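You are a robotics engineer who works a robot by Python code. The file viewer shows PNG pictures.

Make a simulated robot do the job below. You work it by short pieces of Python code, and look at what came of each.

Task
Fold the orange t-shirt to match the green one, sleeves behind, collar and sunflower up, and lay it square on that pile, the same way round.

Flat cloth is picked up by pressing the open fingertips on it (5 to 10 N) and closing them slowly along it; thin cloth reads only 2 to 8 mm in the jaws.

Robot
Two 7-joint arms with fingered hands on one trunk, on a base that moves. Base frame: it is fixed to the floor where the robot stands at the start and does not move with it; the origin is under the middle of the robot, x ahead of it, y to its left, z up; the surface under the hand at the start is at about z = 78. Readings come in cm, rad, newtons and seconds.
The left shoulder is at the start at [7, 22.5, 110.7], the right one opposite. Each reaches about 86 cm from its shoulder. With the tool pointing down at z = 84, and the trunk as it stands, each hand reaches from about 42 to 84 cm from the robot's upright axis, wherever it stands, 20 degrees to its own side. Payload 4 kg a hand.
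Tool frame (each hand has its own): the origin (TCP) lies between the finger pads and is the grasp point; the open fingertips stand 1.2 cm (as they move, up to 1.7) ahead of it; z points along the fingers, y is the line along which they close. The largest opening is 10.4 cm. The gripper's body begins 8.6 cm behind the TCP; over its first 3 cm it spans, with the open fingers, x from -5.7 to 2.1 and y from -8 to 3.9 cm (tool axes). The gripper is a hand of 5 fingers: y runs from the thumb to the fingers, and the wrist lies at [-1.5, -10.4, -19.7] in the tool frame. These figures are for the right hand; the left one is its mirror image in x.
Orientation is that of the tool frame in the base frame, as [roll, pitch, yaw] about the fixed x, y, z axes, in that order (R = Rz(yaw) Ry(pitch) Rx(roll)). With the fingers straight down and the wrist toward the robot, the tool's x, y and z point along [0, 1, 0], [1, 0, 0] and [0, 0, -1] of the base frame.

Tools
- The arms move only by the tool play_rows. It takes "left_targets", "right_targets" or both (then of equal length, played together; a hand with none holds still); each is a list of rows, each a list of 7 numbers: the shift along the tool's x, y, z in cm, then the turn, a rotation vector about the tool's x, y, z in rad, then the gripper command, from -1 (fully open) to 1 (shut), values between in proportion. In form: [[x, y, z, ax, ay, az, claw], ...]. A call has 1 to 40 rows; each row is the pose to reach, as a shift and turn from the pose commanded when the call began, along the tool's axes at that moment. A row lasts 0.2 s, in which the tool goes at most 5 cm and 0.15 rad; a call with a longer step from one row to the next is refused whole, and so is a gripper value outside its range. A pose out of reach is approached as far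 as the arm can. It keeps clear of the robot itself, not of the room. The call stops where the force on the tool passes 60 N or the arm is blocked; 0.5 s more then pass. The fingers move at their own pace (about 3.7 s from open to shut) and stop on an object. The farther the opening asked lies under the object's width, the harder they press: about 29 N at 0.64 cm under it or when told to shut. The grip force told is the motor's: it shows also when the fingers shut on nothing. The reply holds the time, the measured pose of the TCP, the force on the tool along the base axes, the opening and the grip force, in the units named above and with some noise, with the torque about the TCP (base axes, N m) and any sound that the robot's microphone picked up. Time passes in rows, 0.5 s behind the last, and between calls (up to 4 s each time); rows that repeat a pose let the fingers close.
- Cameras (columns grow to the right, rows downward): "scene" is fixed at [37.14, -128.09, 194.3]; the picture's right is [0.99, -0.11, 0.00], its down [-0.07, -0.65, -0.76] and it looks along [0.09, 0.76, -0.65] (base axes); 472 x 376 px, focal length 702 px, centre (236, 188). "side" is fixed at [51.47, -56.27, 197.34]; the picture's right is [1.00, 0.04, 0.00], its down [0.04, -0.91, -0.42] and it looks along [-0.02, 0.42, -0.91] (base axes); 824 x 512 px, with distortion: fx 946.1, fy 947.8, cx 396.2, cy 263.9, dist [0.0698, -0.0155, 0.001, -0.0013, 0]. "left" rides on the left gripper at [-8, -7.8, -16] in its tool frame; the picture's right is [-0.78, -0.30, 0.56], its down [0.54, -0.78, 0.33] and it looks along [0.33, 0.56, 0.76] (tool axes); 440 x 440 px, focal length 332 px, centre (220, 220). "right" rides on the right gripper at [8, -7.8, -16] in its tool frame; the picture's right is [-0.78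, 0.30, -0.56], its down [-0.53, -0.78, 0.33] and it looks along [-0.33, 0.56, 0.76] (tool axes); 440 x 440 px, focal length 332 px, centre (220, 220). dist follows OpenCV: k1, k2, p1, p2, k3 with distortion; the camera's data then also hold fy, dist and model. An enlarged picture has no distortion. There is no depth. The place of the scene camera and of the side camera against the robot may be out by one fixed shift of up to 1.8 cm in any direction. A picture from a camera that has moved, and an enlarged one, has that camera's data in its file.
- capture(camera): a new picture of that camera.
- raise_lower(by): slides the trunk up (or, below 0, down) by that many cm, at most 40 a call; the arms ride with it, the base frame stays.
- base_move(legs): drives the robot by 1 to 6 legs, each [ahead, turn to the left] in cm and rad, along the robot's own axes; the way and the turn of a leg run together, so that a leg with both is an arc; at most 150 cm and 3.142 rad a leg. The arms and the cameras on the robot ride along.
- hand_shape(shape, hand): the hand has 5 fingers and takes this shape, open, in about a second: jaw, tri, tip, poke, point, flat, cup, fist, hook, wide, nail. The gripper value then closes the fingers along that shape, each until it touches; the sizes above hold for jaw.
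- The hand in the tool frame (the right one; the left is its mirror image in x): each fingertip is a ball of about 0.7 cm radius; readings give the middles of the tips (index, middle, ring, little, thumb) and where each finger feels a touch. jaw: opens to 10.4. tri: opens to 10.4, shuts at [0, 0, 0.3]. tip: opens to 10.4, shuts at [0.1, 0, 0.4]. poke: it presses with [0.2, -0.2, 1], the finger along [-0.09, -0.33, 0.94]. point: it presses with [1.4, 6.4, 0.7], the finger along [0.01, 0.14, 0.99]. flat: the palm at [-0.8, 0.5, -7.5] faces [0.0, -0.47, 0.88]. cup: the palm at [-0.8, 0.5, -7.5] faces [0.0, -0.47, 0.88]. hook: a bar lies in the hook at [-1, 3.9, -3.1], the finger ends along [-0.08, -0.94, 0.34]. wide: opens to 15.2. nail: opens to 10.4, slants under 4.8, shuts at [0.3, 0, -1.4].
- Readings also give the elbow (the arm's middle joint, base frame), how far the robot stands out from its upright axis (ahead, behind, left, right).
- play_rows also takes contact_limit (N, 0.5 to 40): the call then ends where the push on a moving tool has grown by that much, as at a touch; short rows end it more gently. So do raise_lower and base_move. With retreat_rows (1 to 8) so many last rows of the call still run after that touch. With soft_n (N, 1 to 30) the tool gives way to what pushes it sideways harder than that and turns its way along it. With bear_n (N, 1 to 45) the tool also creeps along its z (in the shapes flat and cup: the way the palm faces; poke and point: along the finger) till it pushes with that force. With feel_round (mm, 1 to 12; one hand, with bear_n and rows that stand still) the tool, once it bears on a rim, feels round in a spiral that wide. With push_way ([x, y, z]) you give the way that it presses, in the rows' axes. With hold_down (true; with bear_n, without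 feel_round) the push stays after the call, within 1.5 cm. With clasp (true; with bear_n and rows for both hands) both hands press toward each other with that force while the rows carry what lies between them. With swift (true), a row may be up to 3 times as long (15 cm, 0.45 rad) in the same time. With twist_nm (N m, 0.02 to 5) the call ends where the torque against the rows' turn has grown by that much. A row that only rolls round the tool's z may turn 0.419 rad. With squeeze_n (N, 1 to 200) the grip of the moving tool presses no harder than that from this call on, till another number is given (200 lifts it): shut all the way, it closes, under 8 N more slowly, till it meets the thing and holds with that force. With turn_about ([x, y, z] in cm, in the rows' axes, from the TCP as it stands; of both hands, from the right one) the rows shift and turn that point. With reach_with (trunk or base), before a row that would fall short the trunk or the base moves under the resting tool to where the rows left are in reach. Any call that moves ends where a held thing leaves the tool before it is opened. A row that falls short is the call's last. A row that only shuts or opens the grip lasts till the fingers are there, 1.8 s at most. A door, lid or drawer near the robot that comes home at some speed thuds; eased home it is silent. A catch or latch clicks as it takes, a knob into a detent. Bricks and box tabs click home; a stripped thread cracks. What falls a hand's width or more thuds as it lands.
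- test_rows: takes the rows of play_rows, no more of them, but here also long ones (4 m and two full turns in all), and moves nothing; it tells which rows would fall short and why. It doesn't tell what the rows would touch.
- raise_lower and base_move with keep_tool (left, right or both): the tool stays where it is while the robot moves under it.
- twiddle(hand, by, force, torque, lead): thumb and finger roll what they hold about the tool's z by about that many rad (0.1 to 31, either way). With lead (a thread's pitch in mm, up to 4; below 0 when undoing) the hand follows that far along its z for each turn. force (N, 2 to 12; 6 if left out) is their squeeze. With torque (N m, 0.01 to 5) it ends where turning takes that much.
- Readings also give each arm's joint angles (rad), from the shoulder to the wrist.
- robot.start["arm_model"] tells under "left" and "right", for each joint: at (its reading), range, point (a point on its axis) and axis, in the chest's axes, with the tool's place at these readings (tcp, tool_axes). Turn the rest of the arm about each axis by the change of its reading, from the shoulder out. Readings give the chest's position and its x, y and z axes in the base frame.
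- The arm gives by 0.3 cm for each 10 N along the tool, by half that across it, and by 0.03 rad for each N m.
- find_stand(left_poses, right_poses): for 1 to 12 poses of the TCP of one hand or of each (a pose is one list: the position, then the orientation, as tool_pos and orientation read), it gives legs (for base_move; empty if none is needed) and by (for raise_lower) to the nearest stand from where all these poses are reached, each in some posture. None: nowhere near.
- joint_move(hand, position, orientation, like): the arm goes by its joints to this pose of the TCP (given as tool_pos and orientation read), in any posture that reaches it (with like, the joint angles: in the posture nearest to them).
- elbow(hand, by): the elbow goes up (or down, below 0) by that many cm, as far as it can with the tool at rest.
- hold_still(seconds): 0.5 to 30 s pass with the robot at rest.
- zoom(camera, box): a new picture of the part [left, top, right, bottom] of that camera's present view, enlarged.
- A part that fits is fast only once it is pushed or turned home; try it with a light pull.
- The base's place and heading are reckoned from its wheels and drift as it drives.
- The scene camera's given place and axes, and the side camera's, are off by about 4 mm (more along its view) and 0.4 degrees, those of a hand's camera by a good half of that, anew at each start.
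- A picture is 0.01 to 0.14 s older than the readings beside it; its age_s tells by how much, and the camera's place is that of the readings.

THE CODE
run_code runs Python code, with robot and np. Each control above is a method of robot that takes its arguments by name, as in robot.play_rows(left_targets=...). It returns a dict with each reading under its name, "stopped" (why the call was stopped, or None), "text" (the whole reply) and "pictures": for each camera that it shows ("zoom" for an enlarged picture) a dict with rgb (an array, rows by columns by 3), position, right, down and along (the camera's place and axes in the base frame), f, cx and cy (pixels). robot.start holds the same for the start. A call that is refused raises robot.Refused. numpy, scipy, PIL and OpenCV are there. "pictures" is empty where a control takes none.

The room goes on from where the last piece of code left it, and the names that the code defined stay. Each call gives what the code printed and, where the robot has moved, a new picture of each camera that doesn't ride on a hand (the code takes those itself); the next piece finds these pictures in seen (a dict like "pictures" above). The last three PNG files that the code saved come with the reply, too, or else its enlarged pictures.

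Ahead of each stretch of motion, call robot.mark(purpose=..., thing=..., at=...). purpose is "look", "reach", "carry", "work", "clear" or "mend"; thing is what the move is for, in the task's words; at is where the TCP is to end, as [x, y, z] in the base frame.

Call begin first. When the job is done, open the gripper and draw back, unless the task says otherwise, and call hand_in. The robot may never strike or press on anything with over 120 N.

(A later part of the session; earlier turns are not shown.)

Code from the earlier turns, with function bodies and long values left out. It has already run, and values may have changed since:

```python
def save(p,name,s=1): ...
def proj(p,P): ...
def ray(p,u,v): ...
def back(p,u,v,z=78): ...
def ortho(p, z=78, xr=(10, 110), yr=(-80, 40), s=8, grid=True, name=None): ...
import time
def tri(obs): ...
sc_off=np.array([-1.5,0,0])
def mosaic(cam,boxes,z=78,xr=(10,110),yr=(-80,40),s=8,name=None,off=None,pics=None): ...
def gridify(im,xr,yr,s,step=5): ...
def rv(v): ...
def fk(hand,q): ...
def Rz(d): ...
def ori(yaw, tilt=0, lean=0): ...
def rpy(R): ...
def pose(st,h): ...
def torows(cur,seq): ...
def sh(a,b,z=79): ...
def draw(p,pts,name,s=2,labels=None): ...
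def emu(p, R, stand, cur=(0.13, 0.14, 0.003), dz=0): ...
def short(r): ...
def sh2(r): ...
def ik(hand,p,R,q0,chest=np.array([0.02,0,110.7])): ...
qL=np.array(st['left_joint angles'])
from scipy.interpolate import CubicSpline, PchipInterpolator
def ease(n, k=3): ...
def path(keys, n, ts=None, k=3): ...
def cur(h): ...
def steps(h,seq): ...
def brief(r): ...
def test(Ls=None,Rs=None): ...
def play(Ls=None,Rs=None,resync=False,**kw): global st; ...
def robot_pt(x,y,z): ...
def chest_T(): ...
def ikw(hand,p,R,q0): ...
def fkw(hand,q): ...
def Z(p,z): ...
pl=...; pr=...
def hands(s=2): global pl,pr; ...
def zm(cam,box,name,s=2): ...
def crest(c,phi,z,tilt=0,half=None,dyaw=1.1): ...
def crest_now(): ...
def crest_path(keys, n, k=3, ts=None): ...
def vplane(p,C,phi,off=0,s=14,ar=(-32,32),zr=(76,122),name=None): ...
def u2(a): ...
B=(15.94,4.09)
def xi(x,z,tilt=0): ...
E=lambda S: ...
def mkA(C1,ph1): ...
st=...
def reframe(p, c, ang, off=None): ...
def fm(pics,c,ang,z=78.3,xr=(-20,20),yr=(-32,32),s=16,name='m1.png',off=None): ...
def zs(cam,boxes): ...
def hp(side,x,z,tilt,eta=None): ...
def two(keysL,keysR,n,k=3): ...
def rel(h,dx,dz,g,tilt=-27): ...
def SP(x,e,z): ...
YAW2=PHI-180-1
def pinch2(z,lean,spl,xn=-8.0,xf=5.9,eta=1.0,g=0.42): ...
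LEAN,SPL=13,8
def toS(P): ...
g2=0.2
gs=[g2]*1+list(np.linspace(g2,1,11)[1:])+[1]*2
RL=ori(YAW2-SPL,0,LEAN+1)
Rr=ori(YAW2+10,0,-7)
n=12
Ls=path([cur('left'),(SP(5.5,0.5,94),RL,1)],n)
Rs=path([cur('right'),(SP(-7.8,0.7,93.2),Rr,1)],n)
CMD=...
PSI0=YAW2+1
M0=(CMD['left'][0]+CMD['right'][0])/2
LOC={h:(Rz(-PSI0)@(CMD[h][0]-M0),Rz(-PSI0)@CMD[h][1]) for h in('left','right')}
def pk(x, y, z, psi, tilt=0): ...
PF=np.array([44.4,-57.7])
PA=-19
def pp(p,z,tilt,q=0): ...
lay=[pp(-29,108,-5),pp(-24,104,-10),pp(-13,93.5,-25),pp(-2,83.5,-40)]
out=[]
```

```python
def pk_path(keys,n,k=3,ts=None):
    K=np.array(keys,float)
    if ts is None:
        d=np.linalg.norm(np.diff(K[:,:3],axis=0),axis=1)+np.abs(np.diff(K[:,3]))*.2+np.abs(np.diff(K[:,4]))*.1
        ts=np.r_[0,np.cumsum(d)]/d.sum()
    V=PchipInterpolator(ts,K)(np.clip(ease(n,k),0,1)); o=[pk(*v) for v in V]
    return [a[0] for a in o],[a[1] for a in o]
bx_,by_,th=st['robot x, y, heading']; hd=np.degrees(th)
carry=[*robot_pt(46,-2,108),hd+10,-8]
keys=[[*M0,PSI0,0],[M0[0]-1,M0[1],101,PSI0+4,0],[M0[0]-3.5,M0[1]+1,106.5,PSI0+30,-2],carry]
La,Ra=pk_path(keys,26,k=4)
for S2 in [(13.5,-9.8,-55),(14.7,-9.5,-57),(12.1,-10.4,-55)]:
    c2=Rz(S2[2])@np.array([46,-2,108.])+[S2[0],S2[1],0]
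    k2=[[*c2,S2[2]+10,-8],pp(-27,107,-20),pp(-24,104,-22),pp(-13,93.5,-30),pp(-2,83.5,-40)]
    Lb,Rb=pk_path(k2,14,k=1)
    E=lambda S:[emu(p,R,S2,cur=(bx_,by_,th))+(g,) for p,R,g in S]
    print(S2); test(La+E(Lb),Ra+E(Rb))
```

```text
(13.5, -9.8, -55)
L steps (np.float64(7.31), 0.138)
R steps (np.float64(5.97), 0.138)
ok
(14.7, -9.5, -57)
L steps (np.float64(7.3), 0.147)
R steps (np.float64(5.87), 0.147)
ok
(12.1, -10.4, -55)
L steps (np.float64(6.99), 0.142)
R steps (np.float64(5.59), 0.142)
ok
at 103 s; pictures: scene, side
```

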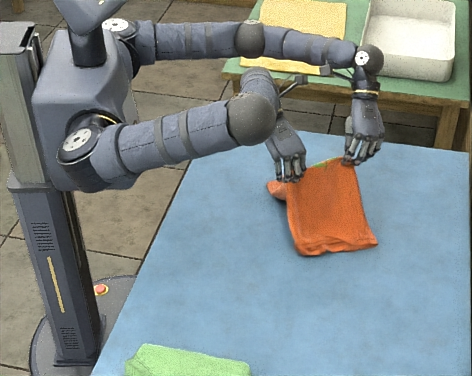

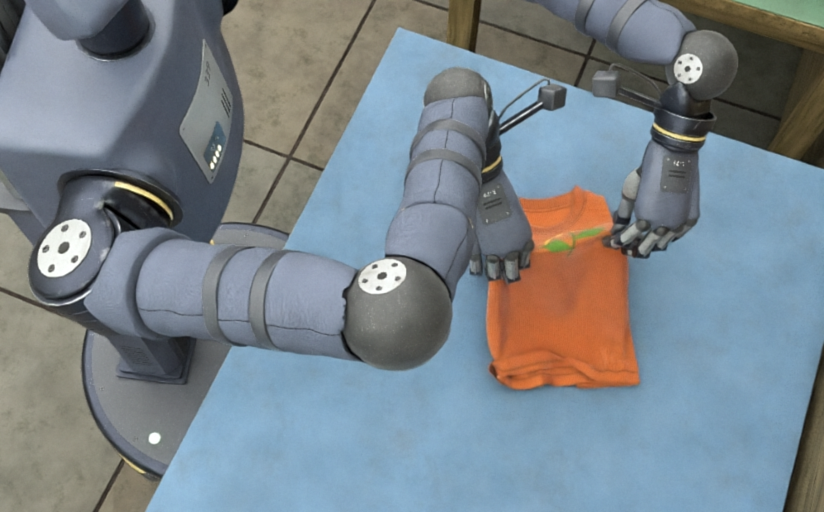

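```python
robot.mark(purpose='carry',thing='orange t-shirt',at=[float(v) for v in pk(*pp(-2,83.5,-40))[1][0]])
if test(La,Ra):
    play(La,Ra)
    hands(); z1=zm('scene',[220,40,380,220],'z1.png')
```

```text
L steps (np.float64(1.54), 0.1)
R steps (np.float64(1.54), 0.1)
ok
{'stopped': None, 'time_s': 108.9, 'left_tool_pos': [61.23, 4.69, 108.4], 'left_force': [2.0, 0.2, -0.4], 'left_opening': 0.15, 'left_gripper_force': 29.1, 'right_tool_pos': [62.06, -8.67, 107.48], 'right_force': [-0.2, 0.8, 0.7], 'right_opening': 0.61, 'right_gripper_force': 29.5}
wall 118.8
at 110 s; pictures: scene, side, l.png, r.png, z1.png
```

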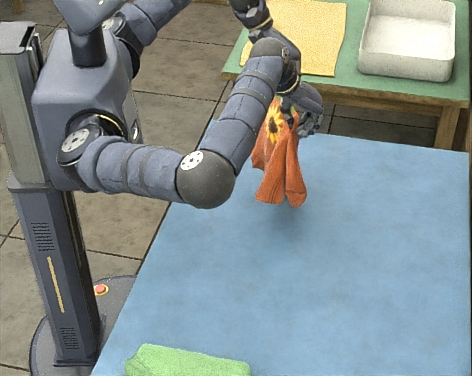

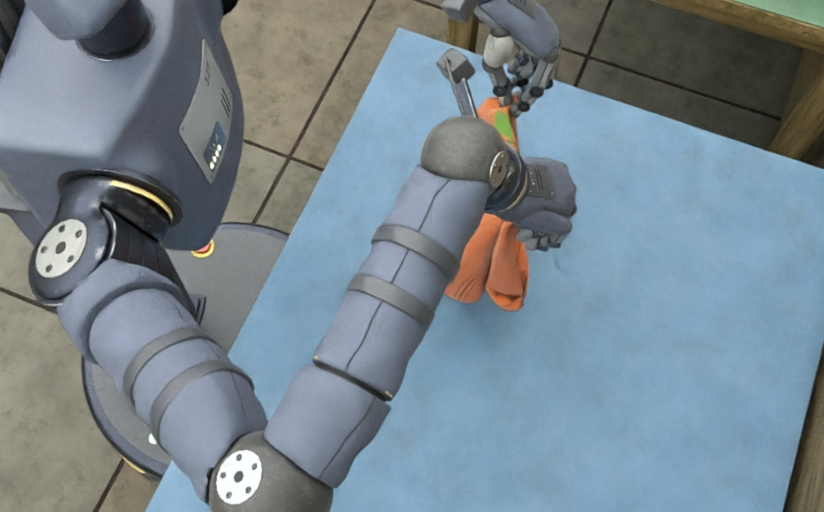

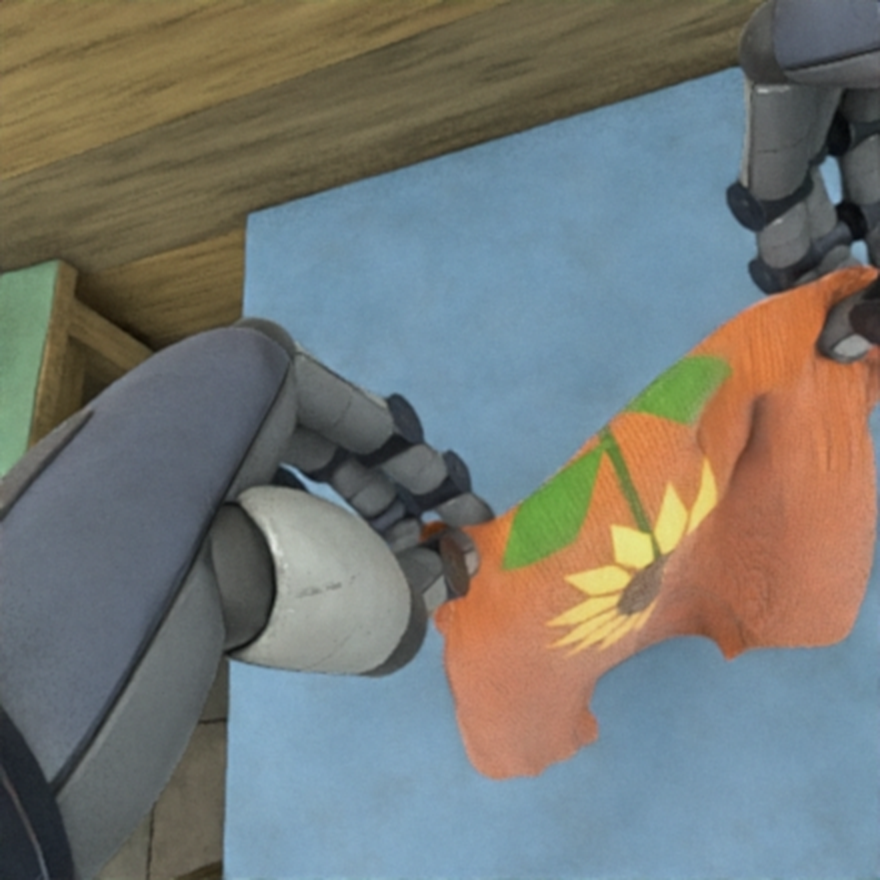

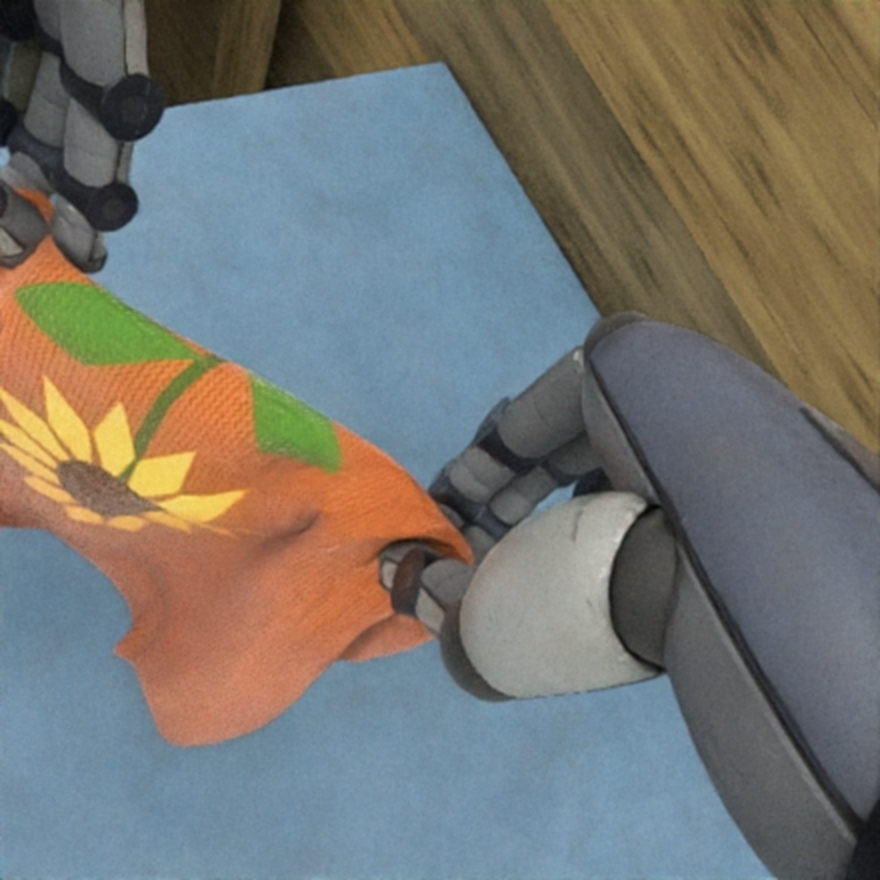

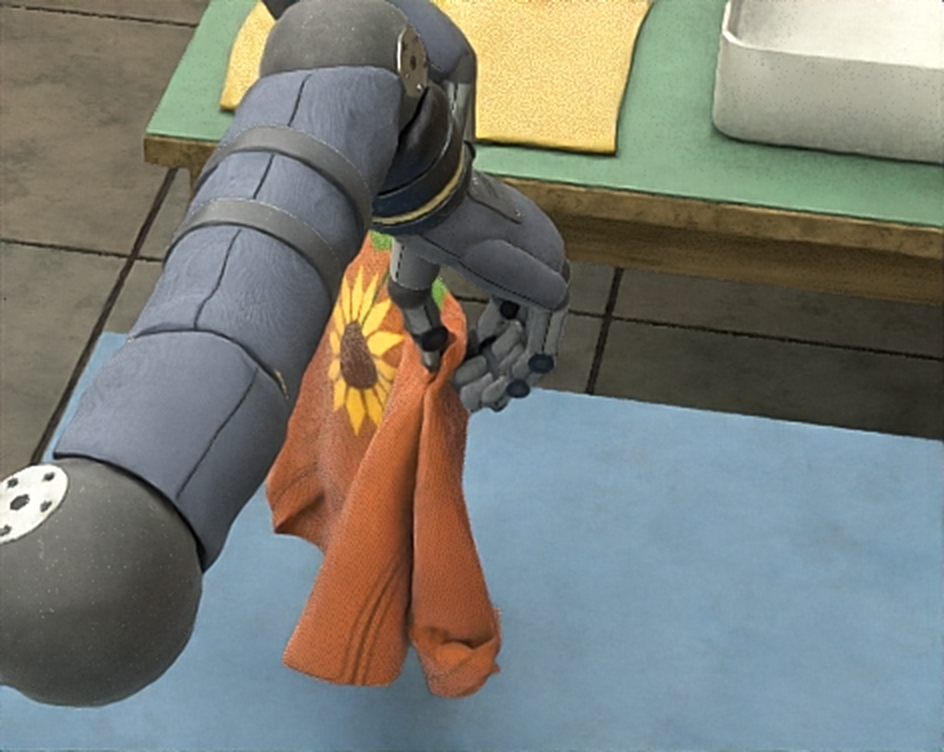

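```python
bx_,by_,th=st['robot x, y, heading']
t=time.time()
st=robot.base_move(legs=[[0,float(np.radians(-100)-th)],[13.8,0],[0,float(np.radians(45))]])
brief(st); print(st['robot x, y, heading'],time.time()-t)
CMD={h:pose(st,h) for h in ('left','right')}
hands()
```

```text
{'stopped': None, 'time_s': 117.7, 'left_tool_pos': [44.57, -43.11, 108.38], 'left_force': [1.0, -1.5, -0.4], 'left_opening': 0.15, 'left_gripper_force': 29.3, 'right_tool_pos': [35.27, -52.75, 107.48], 'right_force': [0.7, 0.2, 0.2], 'right_opening': 0.08, 'right_gripper_force': 29.5}
[13.71, -9.99, -0.922] 119.40080571174622
at 118 s; pictures: scene, side, l.png, r.png
```

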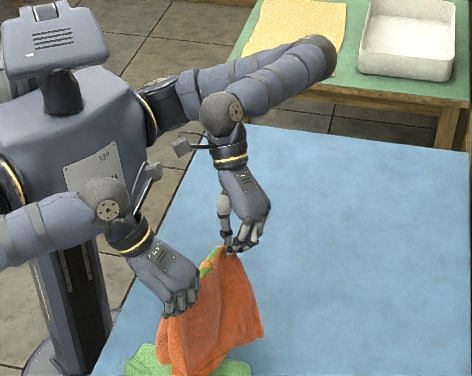

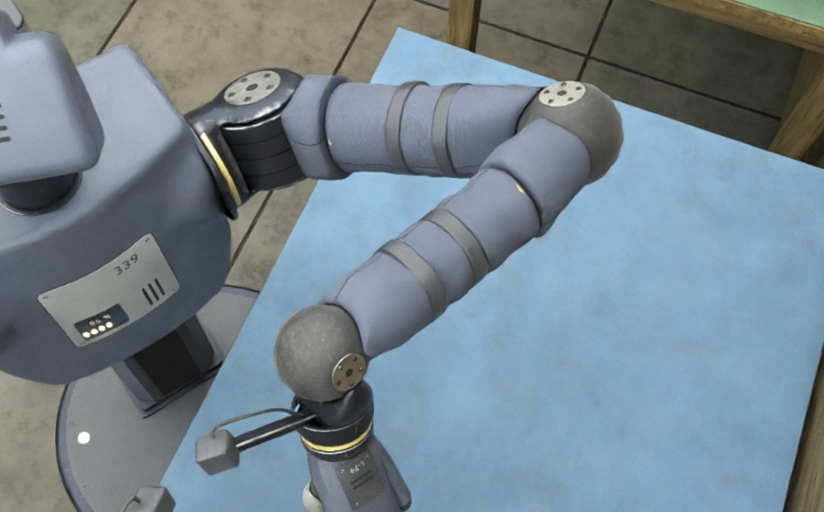

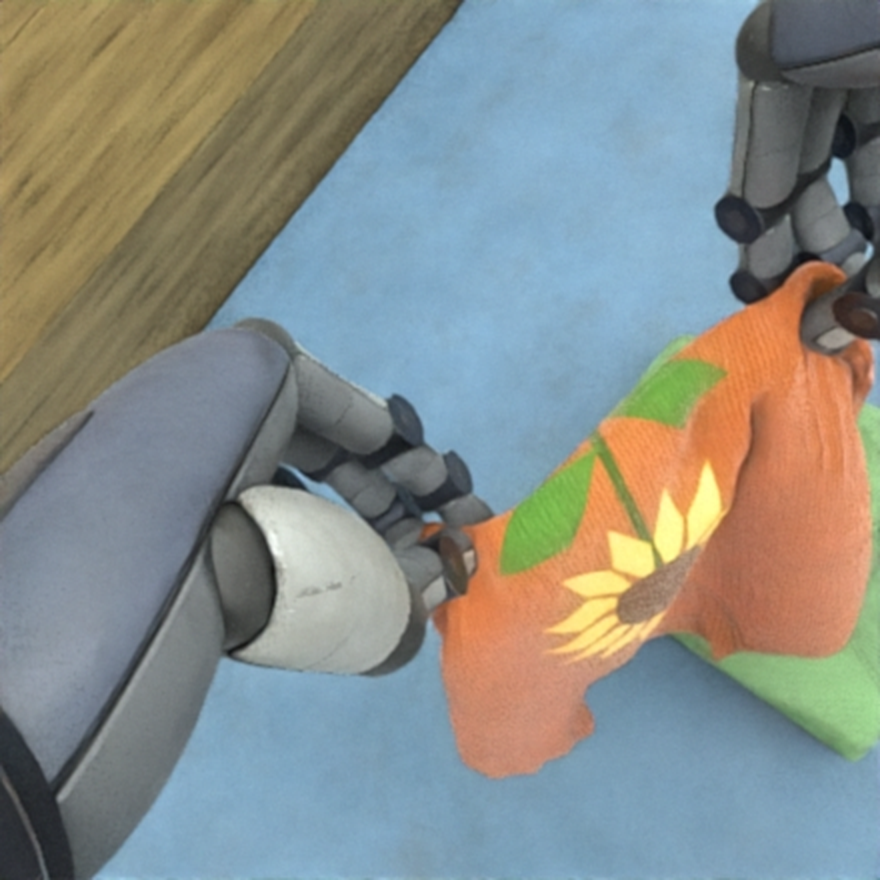

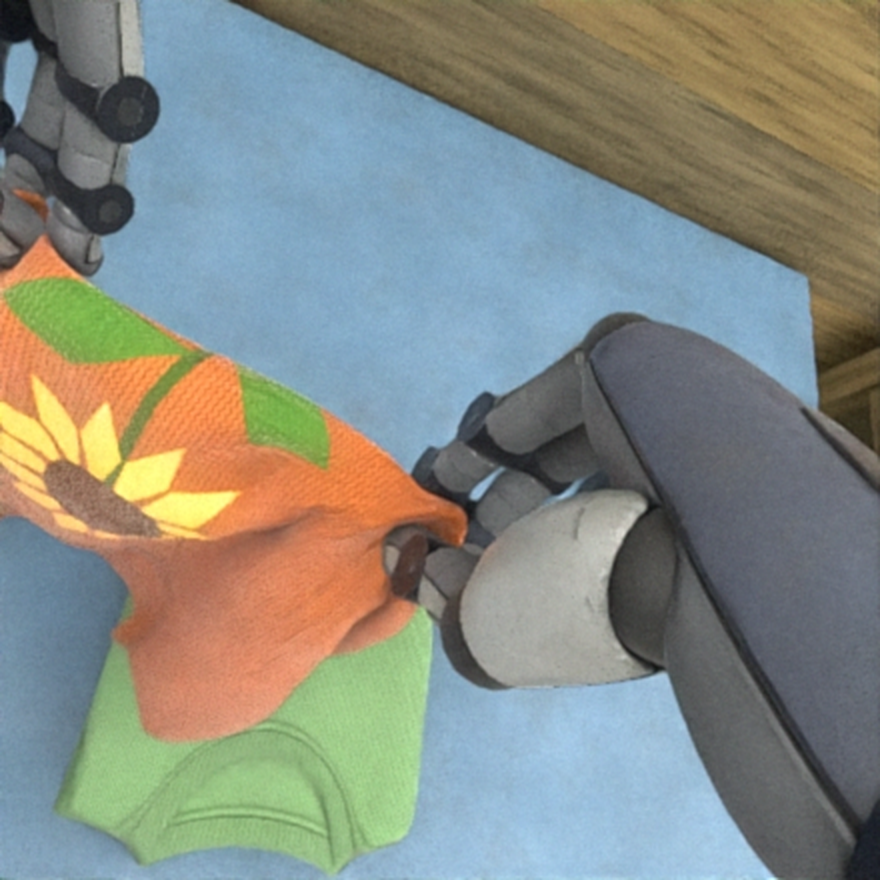

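```python
print(st['left_fingertips'],st['right_fingertips'])
zr=zs('right',[[10,240,240,440]]); zl=zs('left',[[290,150,440,400]])
fm(zr,PF,PA,z=81,xr=(-30,6),yr=(-18,18),s=24,name='m1.png'); fm(zl,PF,PA,z=81,xr=(-30,6),yr=(-18,18),s=24,name='m2.png')
z1=zm('scene',[120,230,290,376],'z1.png')
```

```text
[[-0.8, 1.24, 0.57], [1.1, 0.91, 0.42], [2.84, 0.38, -0.06], [4.29, 0.54, -1.17], [0.04, 0.28, -0.08]] [[0.53, 1.67, 0.52], [-0.95, -0.01, -0.15], [-2.83, 0.3, -0.08], [-4.24, 0.49, -1.2], [0.48, 0.17, -0.09]]
at 119 s; pictures: m1.png, m2.png, z1.png
```

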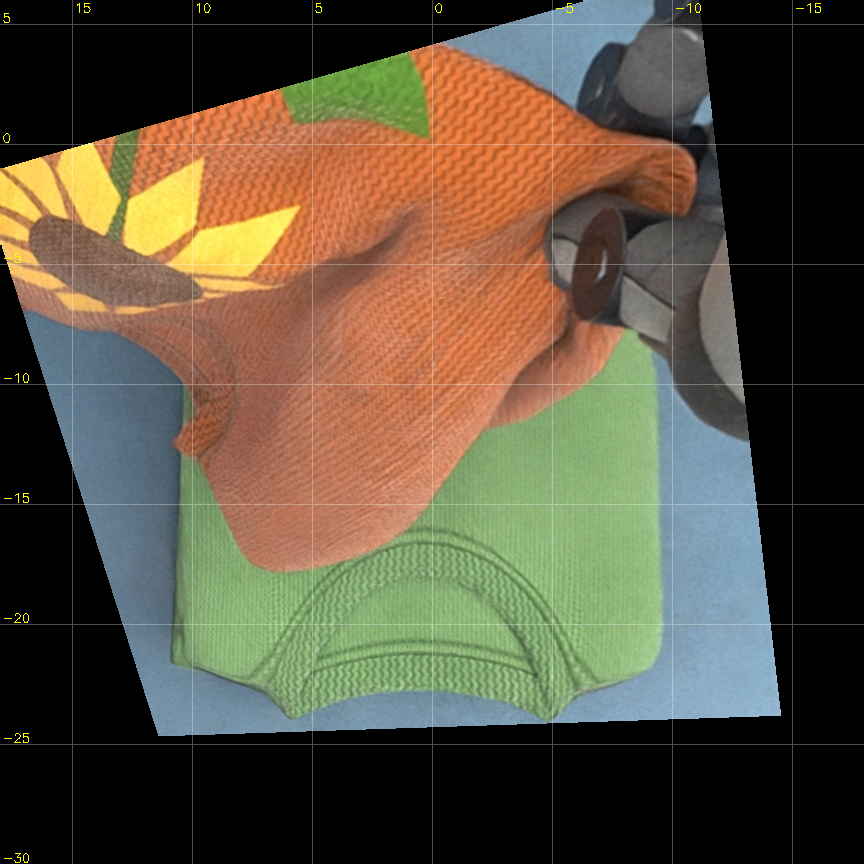

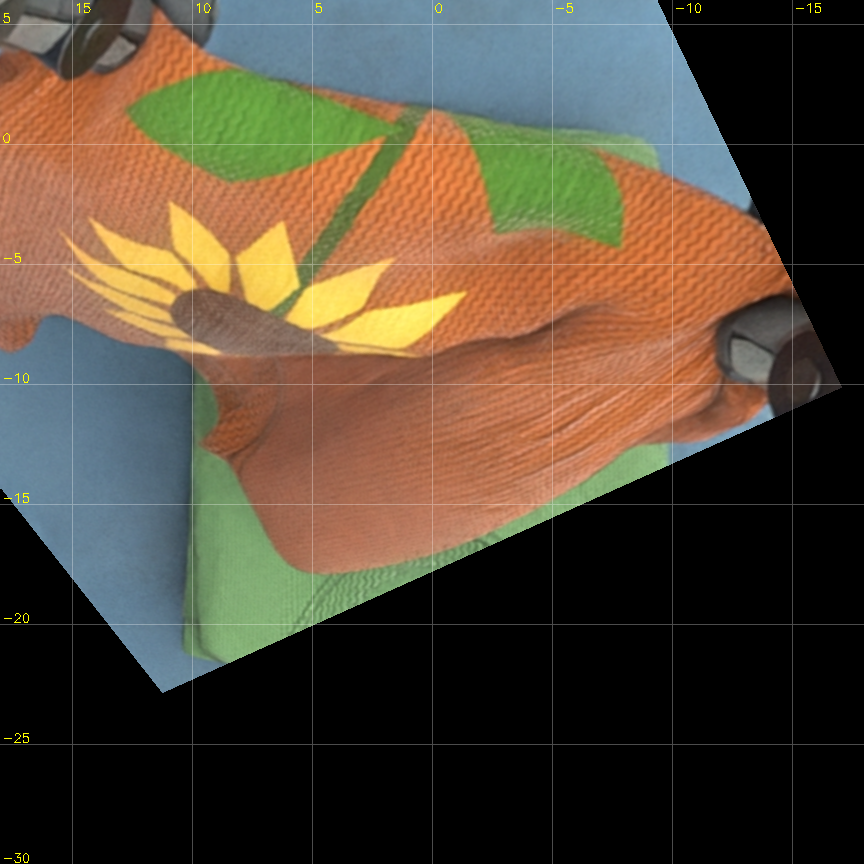

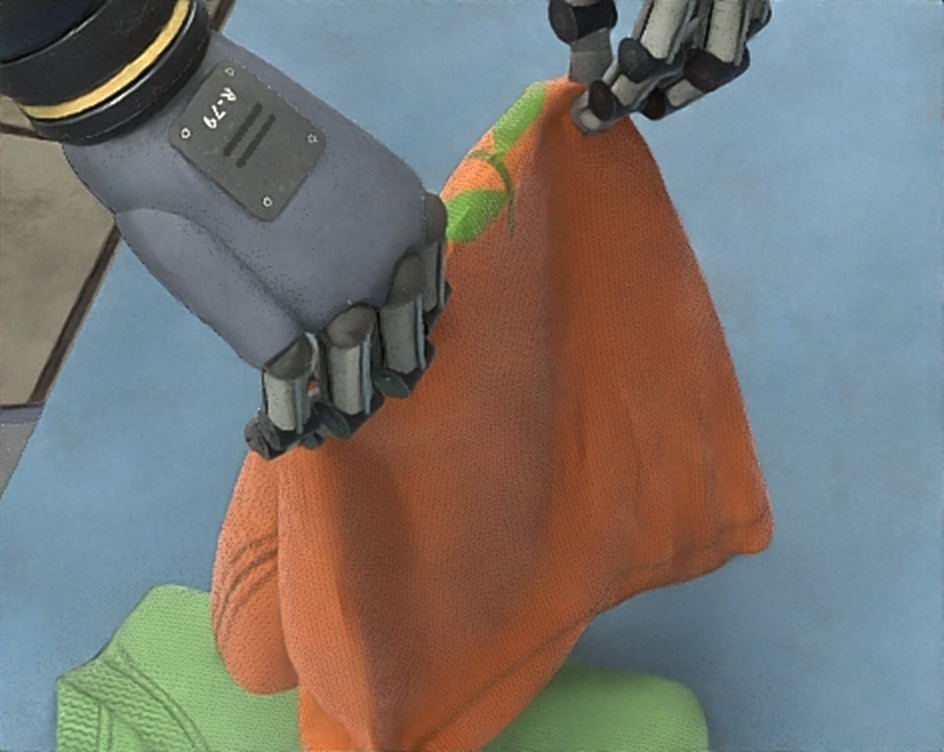

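```python
def toP(P): d=np.asarray(P)[:2]-PF; return np.round([d@u2(PA),d@u2(PA+90),P[2]],2)
q=dict(z1); q['position']=z1['position']+sc_off
print('pile corner by scene',toP(back(q,158/2,587/2,81)),'collar tip',toP(back(q,57/2,678/2,81)))
M=(CMD['left'][0]+CMD['right'][0])/2; psi=np.degrees(np.arctan2(*(CMD['left'][0]-CMD['right'][0])[[1,0]]))-90+0.6
print(M,psi)
def toM(P): return (Rz(-psi)@(np.asarray(P)-M)).round(1)
def onplane(p,u,v,ahead):
    nrm=np.r_[u2(psi),0]; d=ray(p,u,v); t=((M+ahead*nrm-p['position'])@nrm)/(d@nrm); return p['position']+t*d
for nm,uv in [('hem left corner',(765,550)),('hem middle',(600,612)),('hem',(520,700)),('left pinch',(590,110))]:
    print(nm,[toM(onplane(q,uv[0]/2,uv[1]/2,a)) for a in (-1,1,3)])
print('shoulder R',[toM(onplane(q,265/2,692/2,a)) for a in (-7,-5,-3)])
print('collar tip R',toM(tri([(pl,722/2,660/2),(pr,117/2,635/2)])[0]))
print('shoulder R',toM(tri([(pr,190/2,742/2),(q,232/2,670/2)])[0]),tri([(pr,190/2,742/2),(q,232/2,670/2)])[1])
for nm,uv in [('collar tip L',(593,728)),('shoulder L',(490,778)),('shoulder R',(835,655)),('collar tip R',(722,660))]:
    print(nm,[toM(back(pl,uv[0]/2,uv[1]/2,z)) for z in (84,86)])
print('crest pts',[toM(tri([(pl,a[0]/2,a[1]/2),(pr,b[0]/2,b[1]/2)])[0]) for a,b in [((597,435),(200,355)),((727,372),(328,467)),((502,572),(4,295))]])
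```

```text
pile corner by scene [-21.63   9.96  81.  ] collar tip [-24.01   5.17  81.  ]
[ 39.92 -47.93 107.93] -43.37156954183193
hem left corner [array([ -1. ,  18.7, -38.1]), array([  1. ,  15.6, -33.4]), array([  3. ,  12.6, -28.6])]
hem middle [array([ -1. ,   7.2, -30. ]), array([  1. ,   4.6, -25.6]), array([  3. ,   2. , -21.2])]
hem [array([ -1. ,   2.1, -30.1]), array([  1. ,  -0.3, -25.7]), array([  3. ,  -2.7, -21.3])]
left pinch [array([-1. ,  6.9, -1.8]), array([1. , 4.3, 1.5]), array([3. , 1.7, 4.9])]
shoulder R [array([ -7. ,  -5.4, -26.2]), array([ -5. ,  -7.3, -22.3]), array([ -3. ,  -9.2, -18.5])]
collar tip R [ -5.8  -0.1 -20.3]
shoulder R [ -7.9  -6.4 -24.4] [0.24 0.24]
collar tip L [array([ -5.3,   7.9, -23.9]), array([ -5.3,   7.7, -21.9])]
shoulder L [array([ -4.7,  14.6, -23.9]), array([ -4.7,  14.1, -21.9])]
shoulder R [array([ -8.5,  -5.6, -23.9]), array([ -8.4,  -5.2, -21.9])]
collar tip R [array([ -5.8,  -0.5, -23.9]), array([ -5.8,  -0.3, -21.9])]
crest pts [array([0.1, 1.4, 2.1]), array([ 0.1, -2.7,  0.9]), array([-1.5,  5.5,  1.6])]
at 119 s; pictures: none, as the robot has not moved
```

```python
LOC0={h:(Rz(-psi)@(CMD[h][0]-M),Rz(-psi)@CMD[h][1]) for h in('left','right')}
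A8=rv([0,-np.radians(-8),0])
LOC0={h:(A8.T@LOC0[h][0],A8.T@LOC0[h][1]) for h in LOC0}
print({h:LOC0[h][0].round(2) for h in LOC0})
def pk2(x,y,z,ps,tilt,lev):
    A=Rz(ps)@rv([0,-np.radians(tilt),0]); out=[]
    for h in('left','right'):
        o=LOC0[h][0]*[1-lev,1,1-lev]
        out.append((np.array([x,y,z])+A@o,A@LOC0[h][1],1.0))
    return out
def pk2_path(keys,n,k=3):
    K=np.array(keys,float)
    d=np.linalg.norm(np.diff(K[:,:3],axis=0),axis=1)+np.abs(np.diff(K[:,3]))*.15
    ts=np.r_[0,np.cumsum(d)]/d.sum(); V=PchipInterpolator(ts,K)(np.clip(ease(n,k),0,1)); o=[pk2(*v) for v in V]
    return [a[0] for a in o],[a[1] for a in o]
Q=-0.65
def pq(p,z,tilt,q=None,ps=PA): return [*(PF+p*u2(PA)+(Q if q is None else q)*u2(PA+90)),z,ps,tilt,1]
L1,R1=pk2_path([[*M,psi,-8,0],pq(-26,106.5,-18)],16,k=5)
L2,R2=pk2_path([pq(-26,106.5,-18),pq(-24.2,103.2,-20),pq(-17.5,97,-25)],12,k=3)
L3,R3=pk2_path([pq(-17.5,97,-25),pq(-9,89.5,-33),pq(-1.6,83.8,-40)],12,k=3)
if test(L1+L2+L3,R1+R2+R3):
    play(L1+L2,R1+R2)
    zr=zs('right',[[0,180,260,440]]); zl=zs('left',[[180,180,440,440]])
    save(zr[0],'r.png',2); save(zl[0],'l.png',2)
    z1=zm('scene',[40,240,250,376],'z1.png')
```

```text
{'left': array([0.01, 6.7 , 0.46]), 'right': array([-0.01, -6.7 , -0.46])}
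L steps (np.float64(2.3), 0.042)
R steps (np.float64(2.3), 0.042)
ok
{'stopped': None, 'time_s': 124.9, 'left_tool_pos': [29.74, -46.29, 97.0], 'left_force': [-1.0, -0.2, -0.3], 'left_opening': 0.11, 'left_gripper_force': 29.4, 'right_tool_pos': [25.4, -58.96, 96.96], 'right_force': [-0.3, 0.7, -0.1], 'right_opening': 0.08, 'right_gripper_force': 29.4}
wall 152.7
at 125 s; pictures: scene, side, r.png, l.png, z1.png
```

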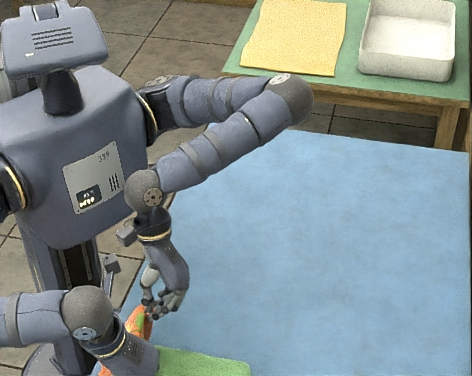

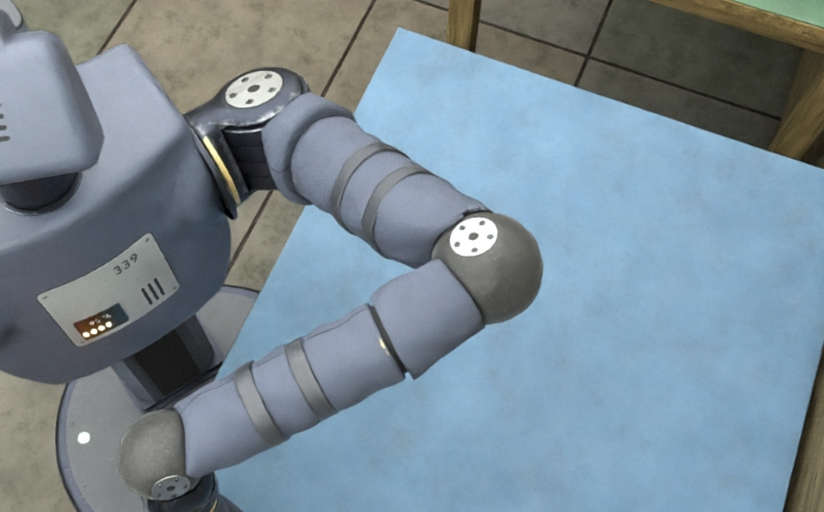

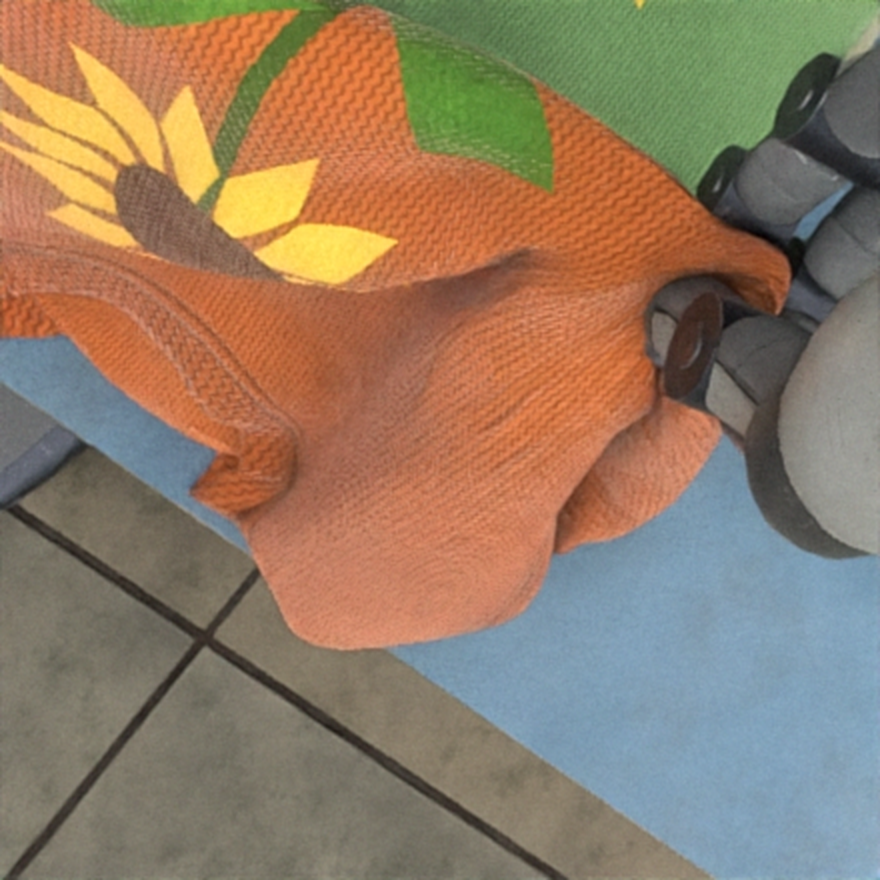

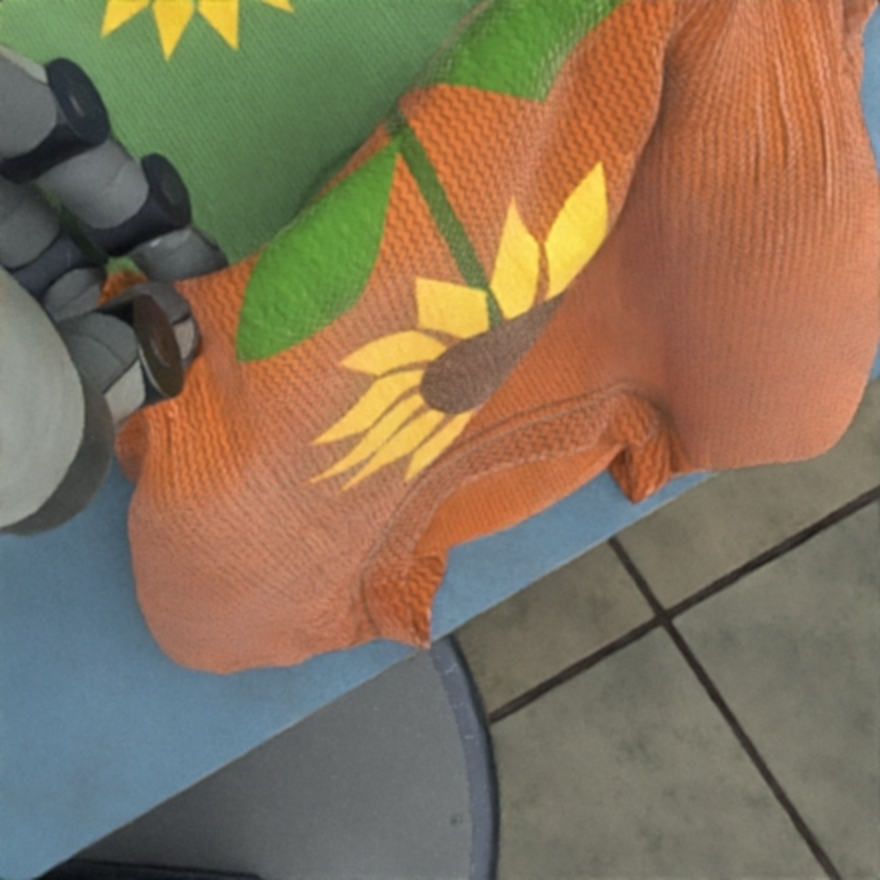

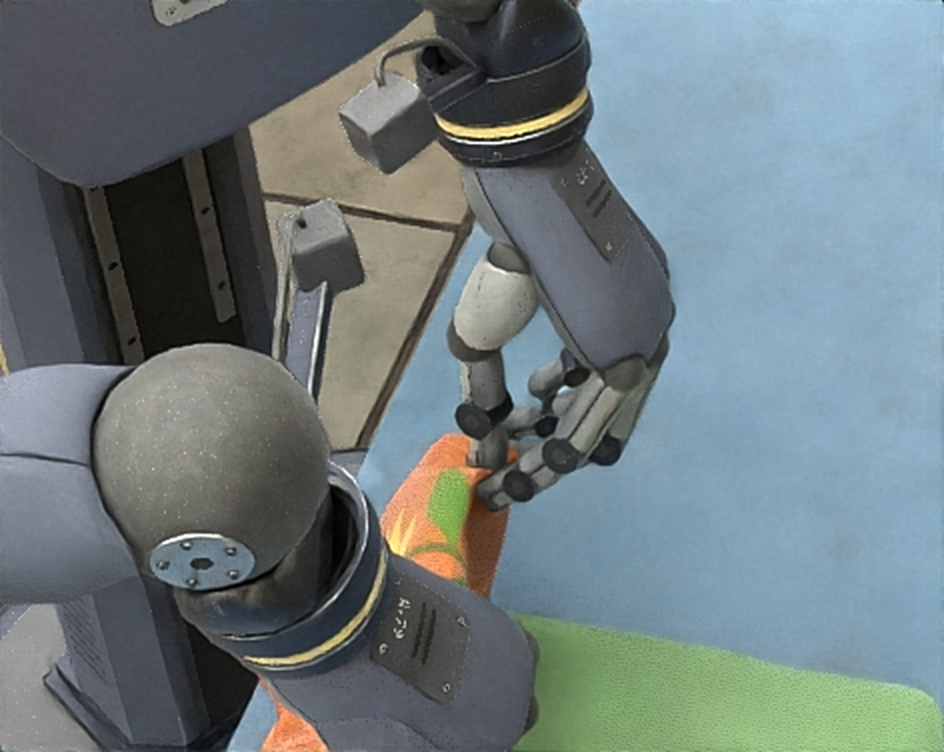

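```python
L3,R3=pk2_path([pq(-17.5,97,-25),pq(-9,89.8,-33),pq(-2.2,84.4,-40)],18,k=4)
if test(L3,R3):
    play(L3,R3)
    zr=robot.capture(camera='right')['pictures']['right']; zl=robot.capture(camera='left')['pictures']['left']
    save(zr,'r.png',2); save(zl,'l.png',2)
    z1=zm('scene',[90,260,290,376],'z1.png')
```

```text
L steps (np.float64(1.42), 0.02)
R steps (np.float64(1.42), 0.02)
ok
{'stopped': None, 'time_s': 128.9, 'left_tool_pos': [44.23, -51.27, 84.38], 'left_force': [0.8, 0.1, 2.1], 'left_opening': 0.11, 'left_gripper_force': 29.0, 'right_tool_pos': [39.91, -63.94, 84.41], 'right_force': [0.2, 2.0, -0.2], 'right_opening': 0.08, 'right_gripper_force': 29.0}
wall 88.9
at 130 s; pictures: scene, side, r.png, l.png, z1.png
```

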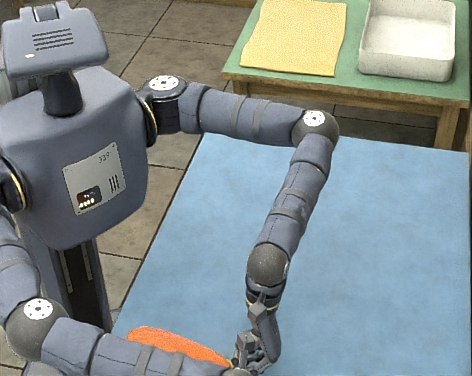

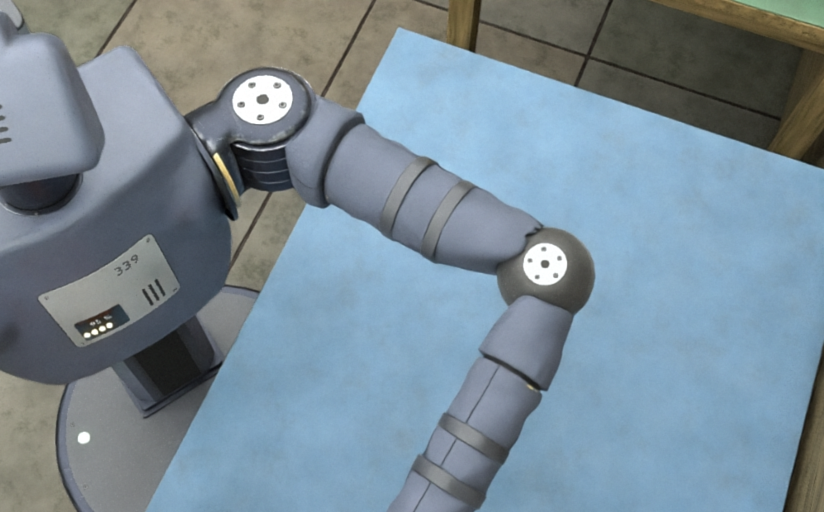

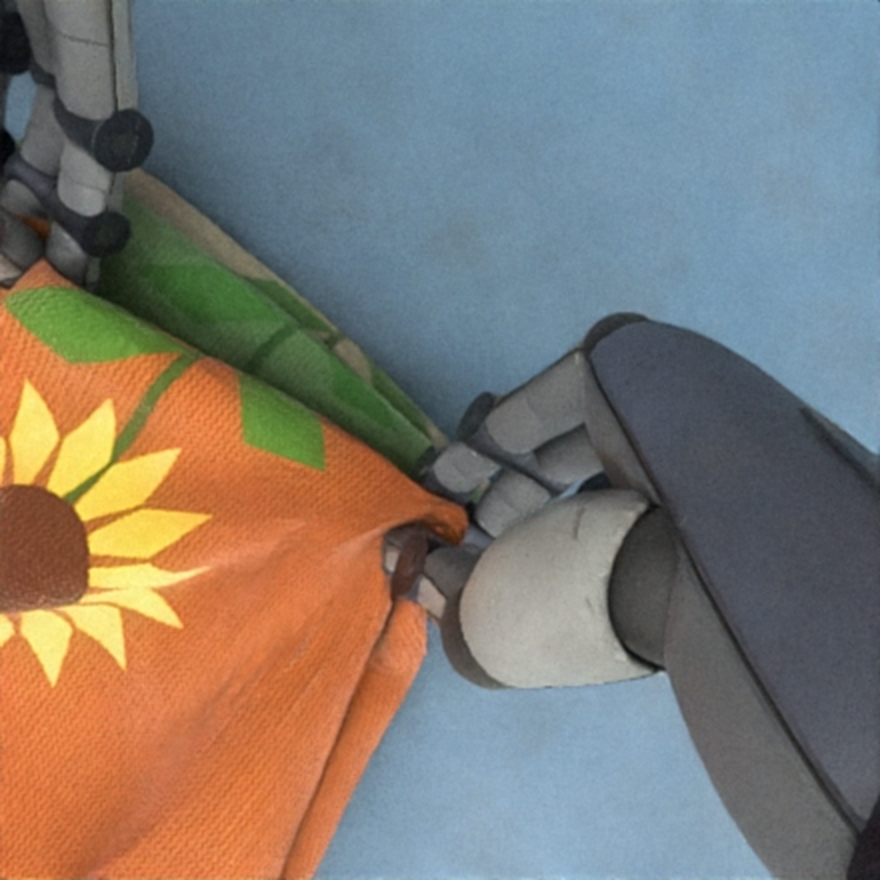

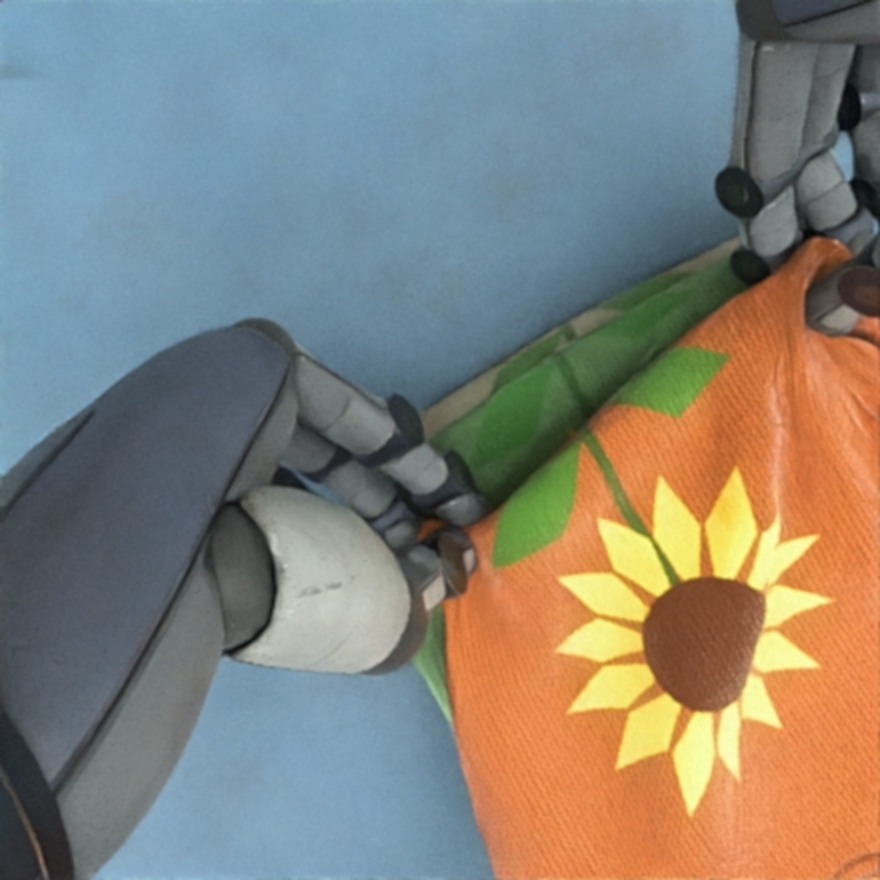

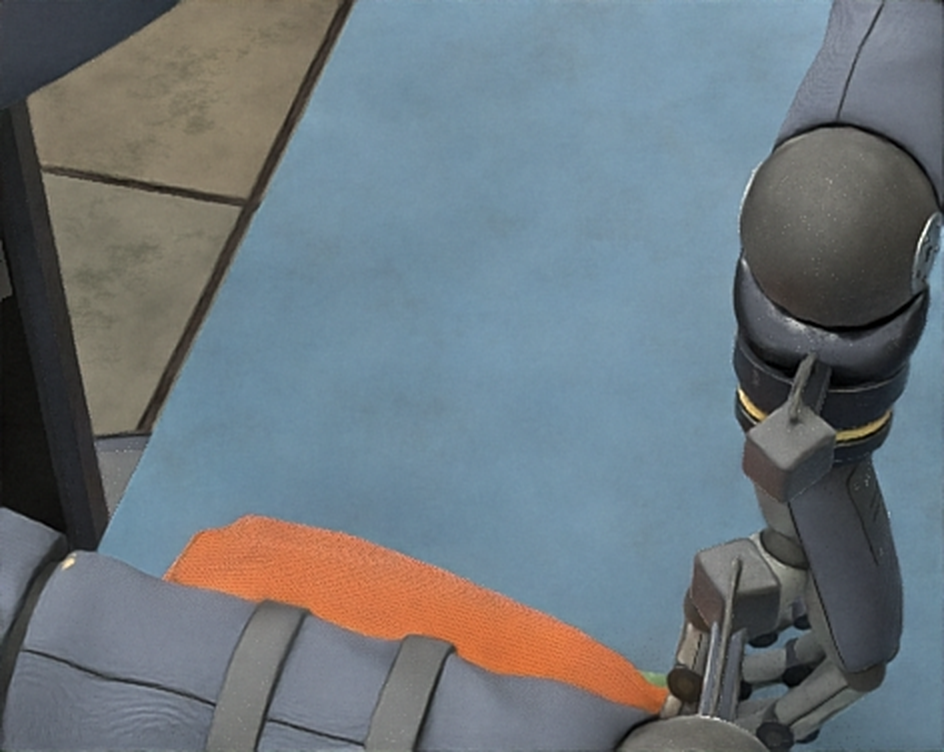

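```python
fm([zr],PF,PA,z=83,xr=(-28,8),yr=(-18,18),s=24,name='m1.png'); fm([zl],PF,PA,z=83,xr=(-28,8),yr=(-18,18),s=24,name='m2.png')
fm([z1],PF,PA,z=83.5,xr=(-28,8),yr=(-18,18),s=24,name='m3.png',off=sc_off)
for nm,a,b in [('stem top',(585,432),(188,358)),('leaf R tip',(729,355),(324,470)),('leaf L tip',(493,566),(3,297)),('stem/flower',(672,578),(68,498)),('green stem',(560,352),(285,335)),('petal',(831,600),(210,516))]:
    X,res=tri([(zl,a[0]/2,a[1]/2),(zr,b[0]/2,b[1]/2)]); print(nm,toP(X),res)
```

```text
stem top [-1.08  1.05 86.03] [0.19 0.19]
leaf R tip [-1.47 -3.28 85.53] [0.11 0.11]
leaf L tip [-2.45  4.91 86.74] [0.11 0.11]
stem/flower [-5.52  1.22 86.35] [0.22 0.22]
green stem [ 6.800e-01 -5.000e-02  8.297e+01] [0.29 0.29]
petal [-3.73 -1.14 90.93] [1.51 1.51]
at 130 s; pictures: m1.png, m2.png, m3.png
```

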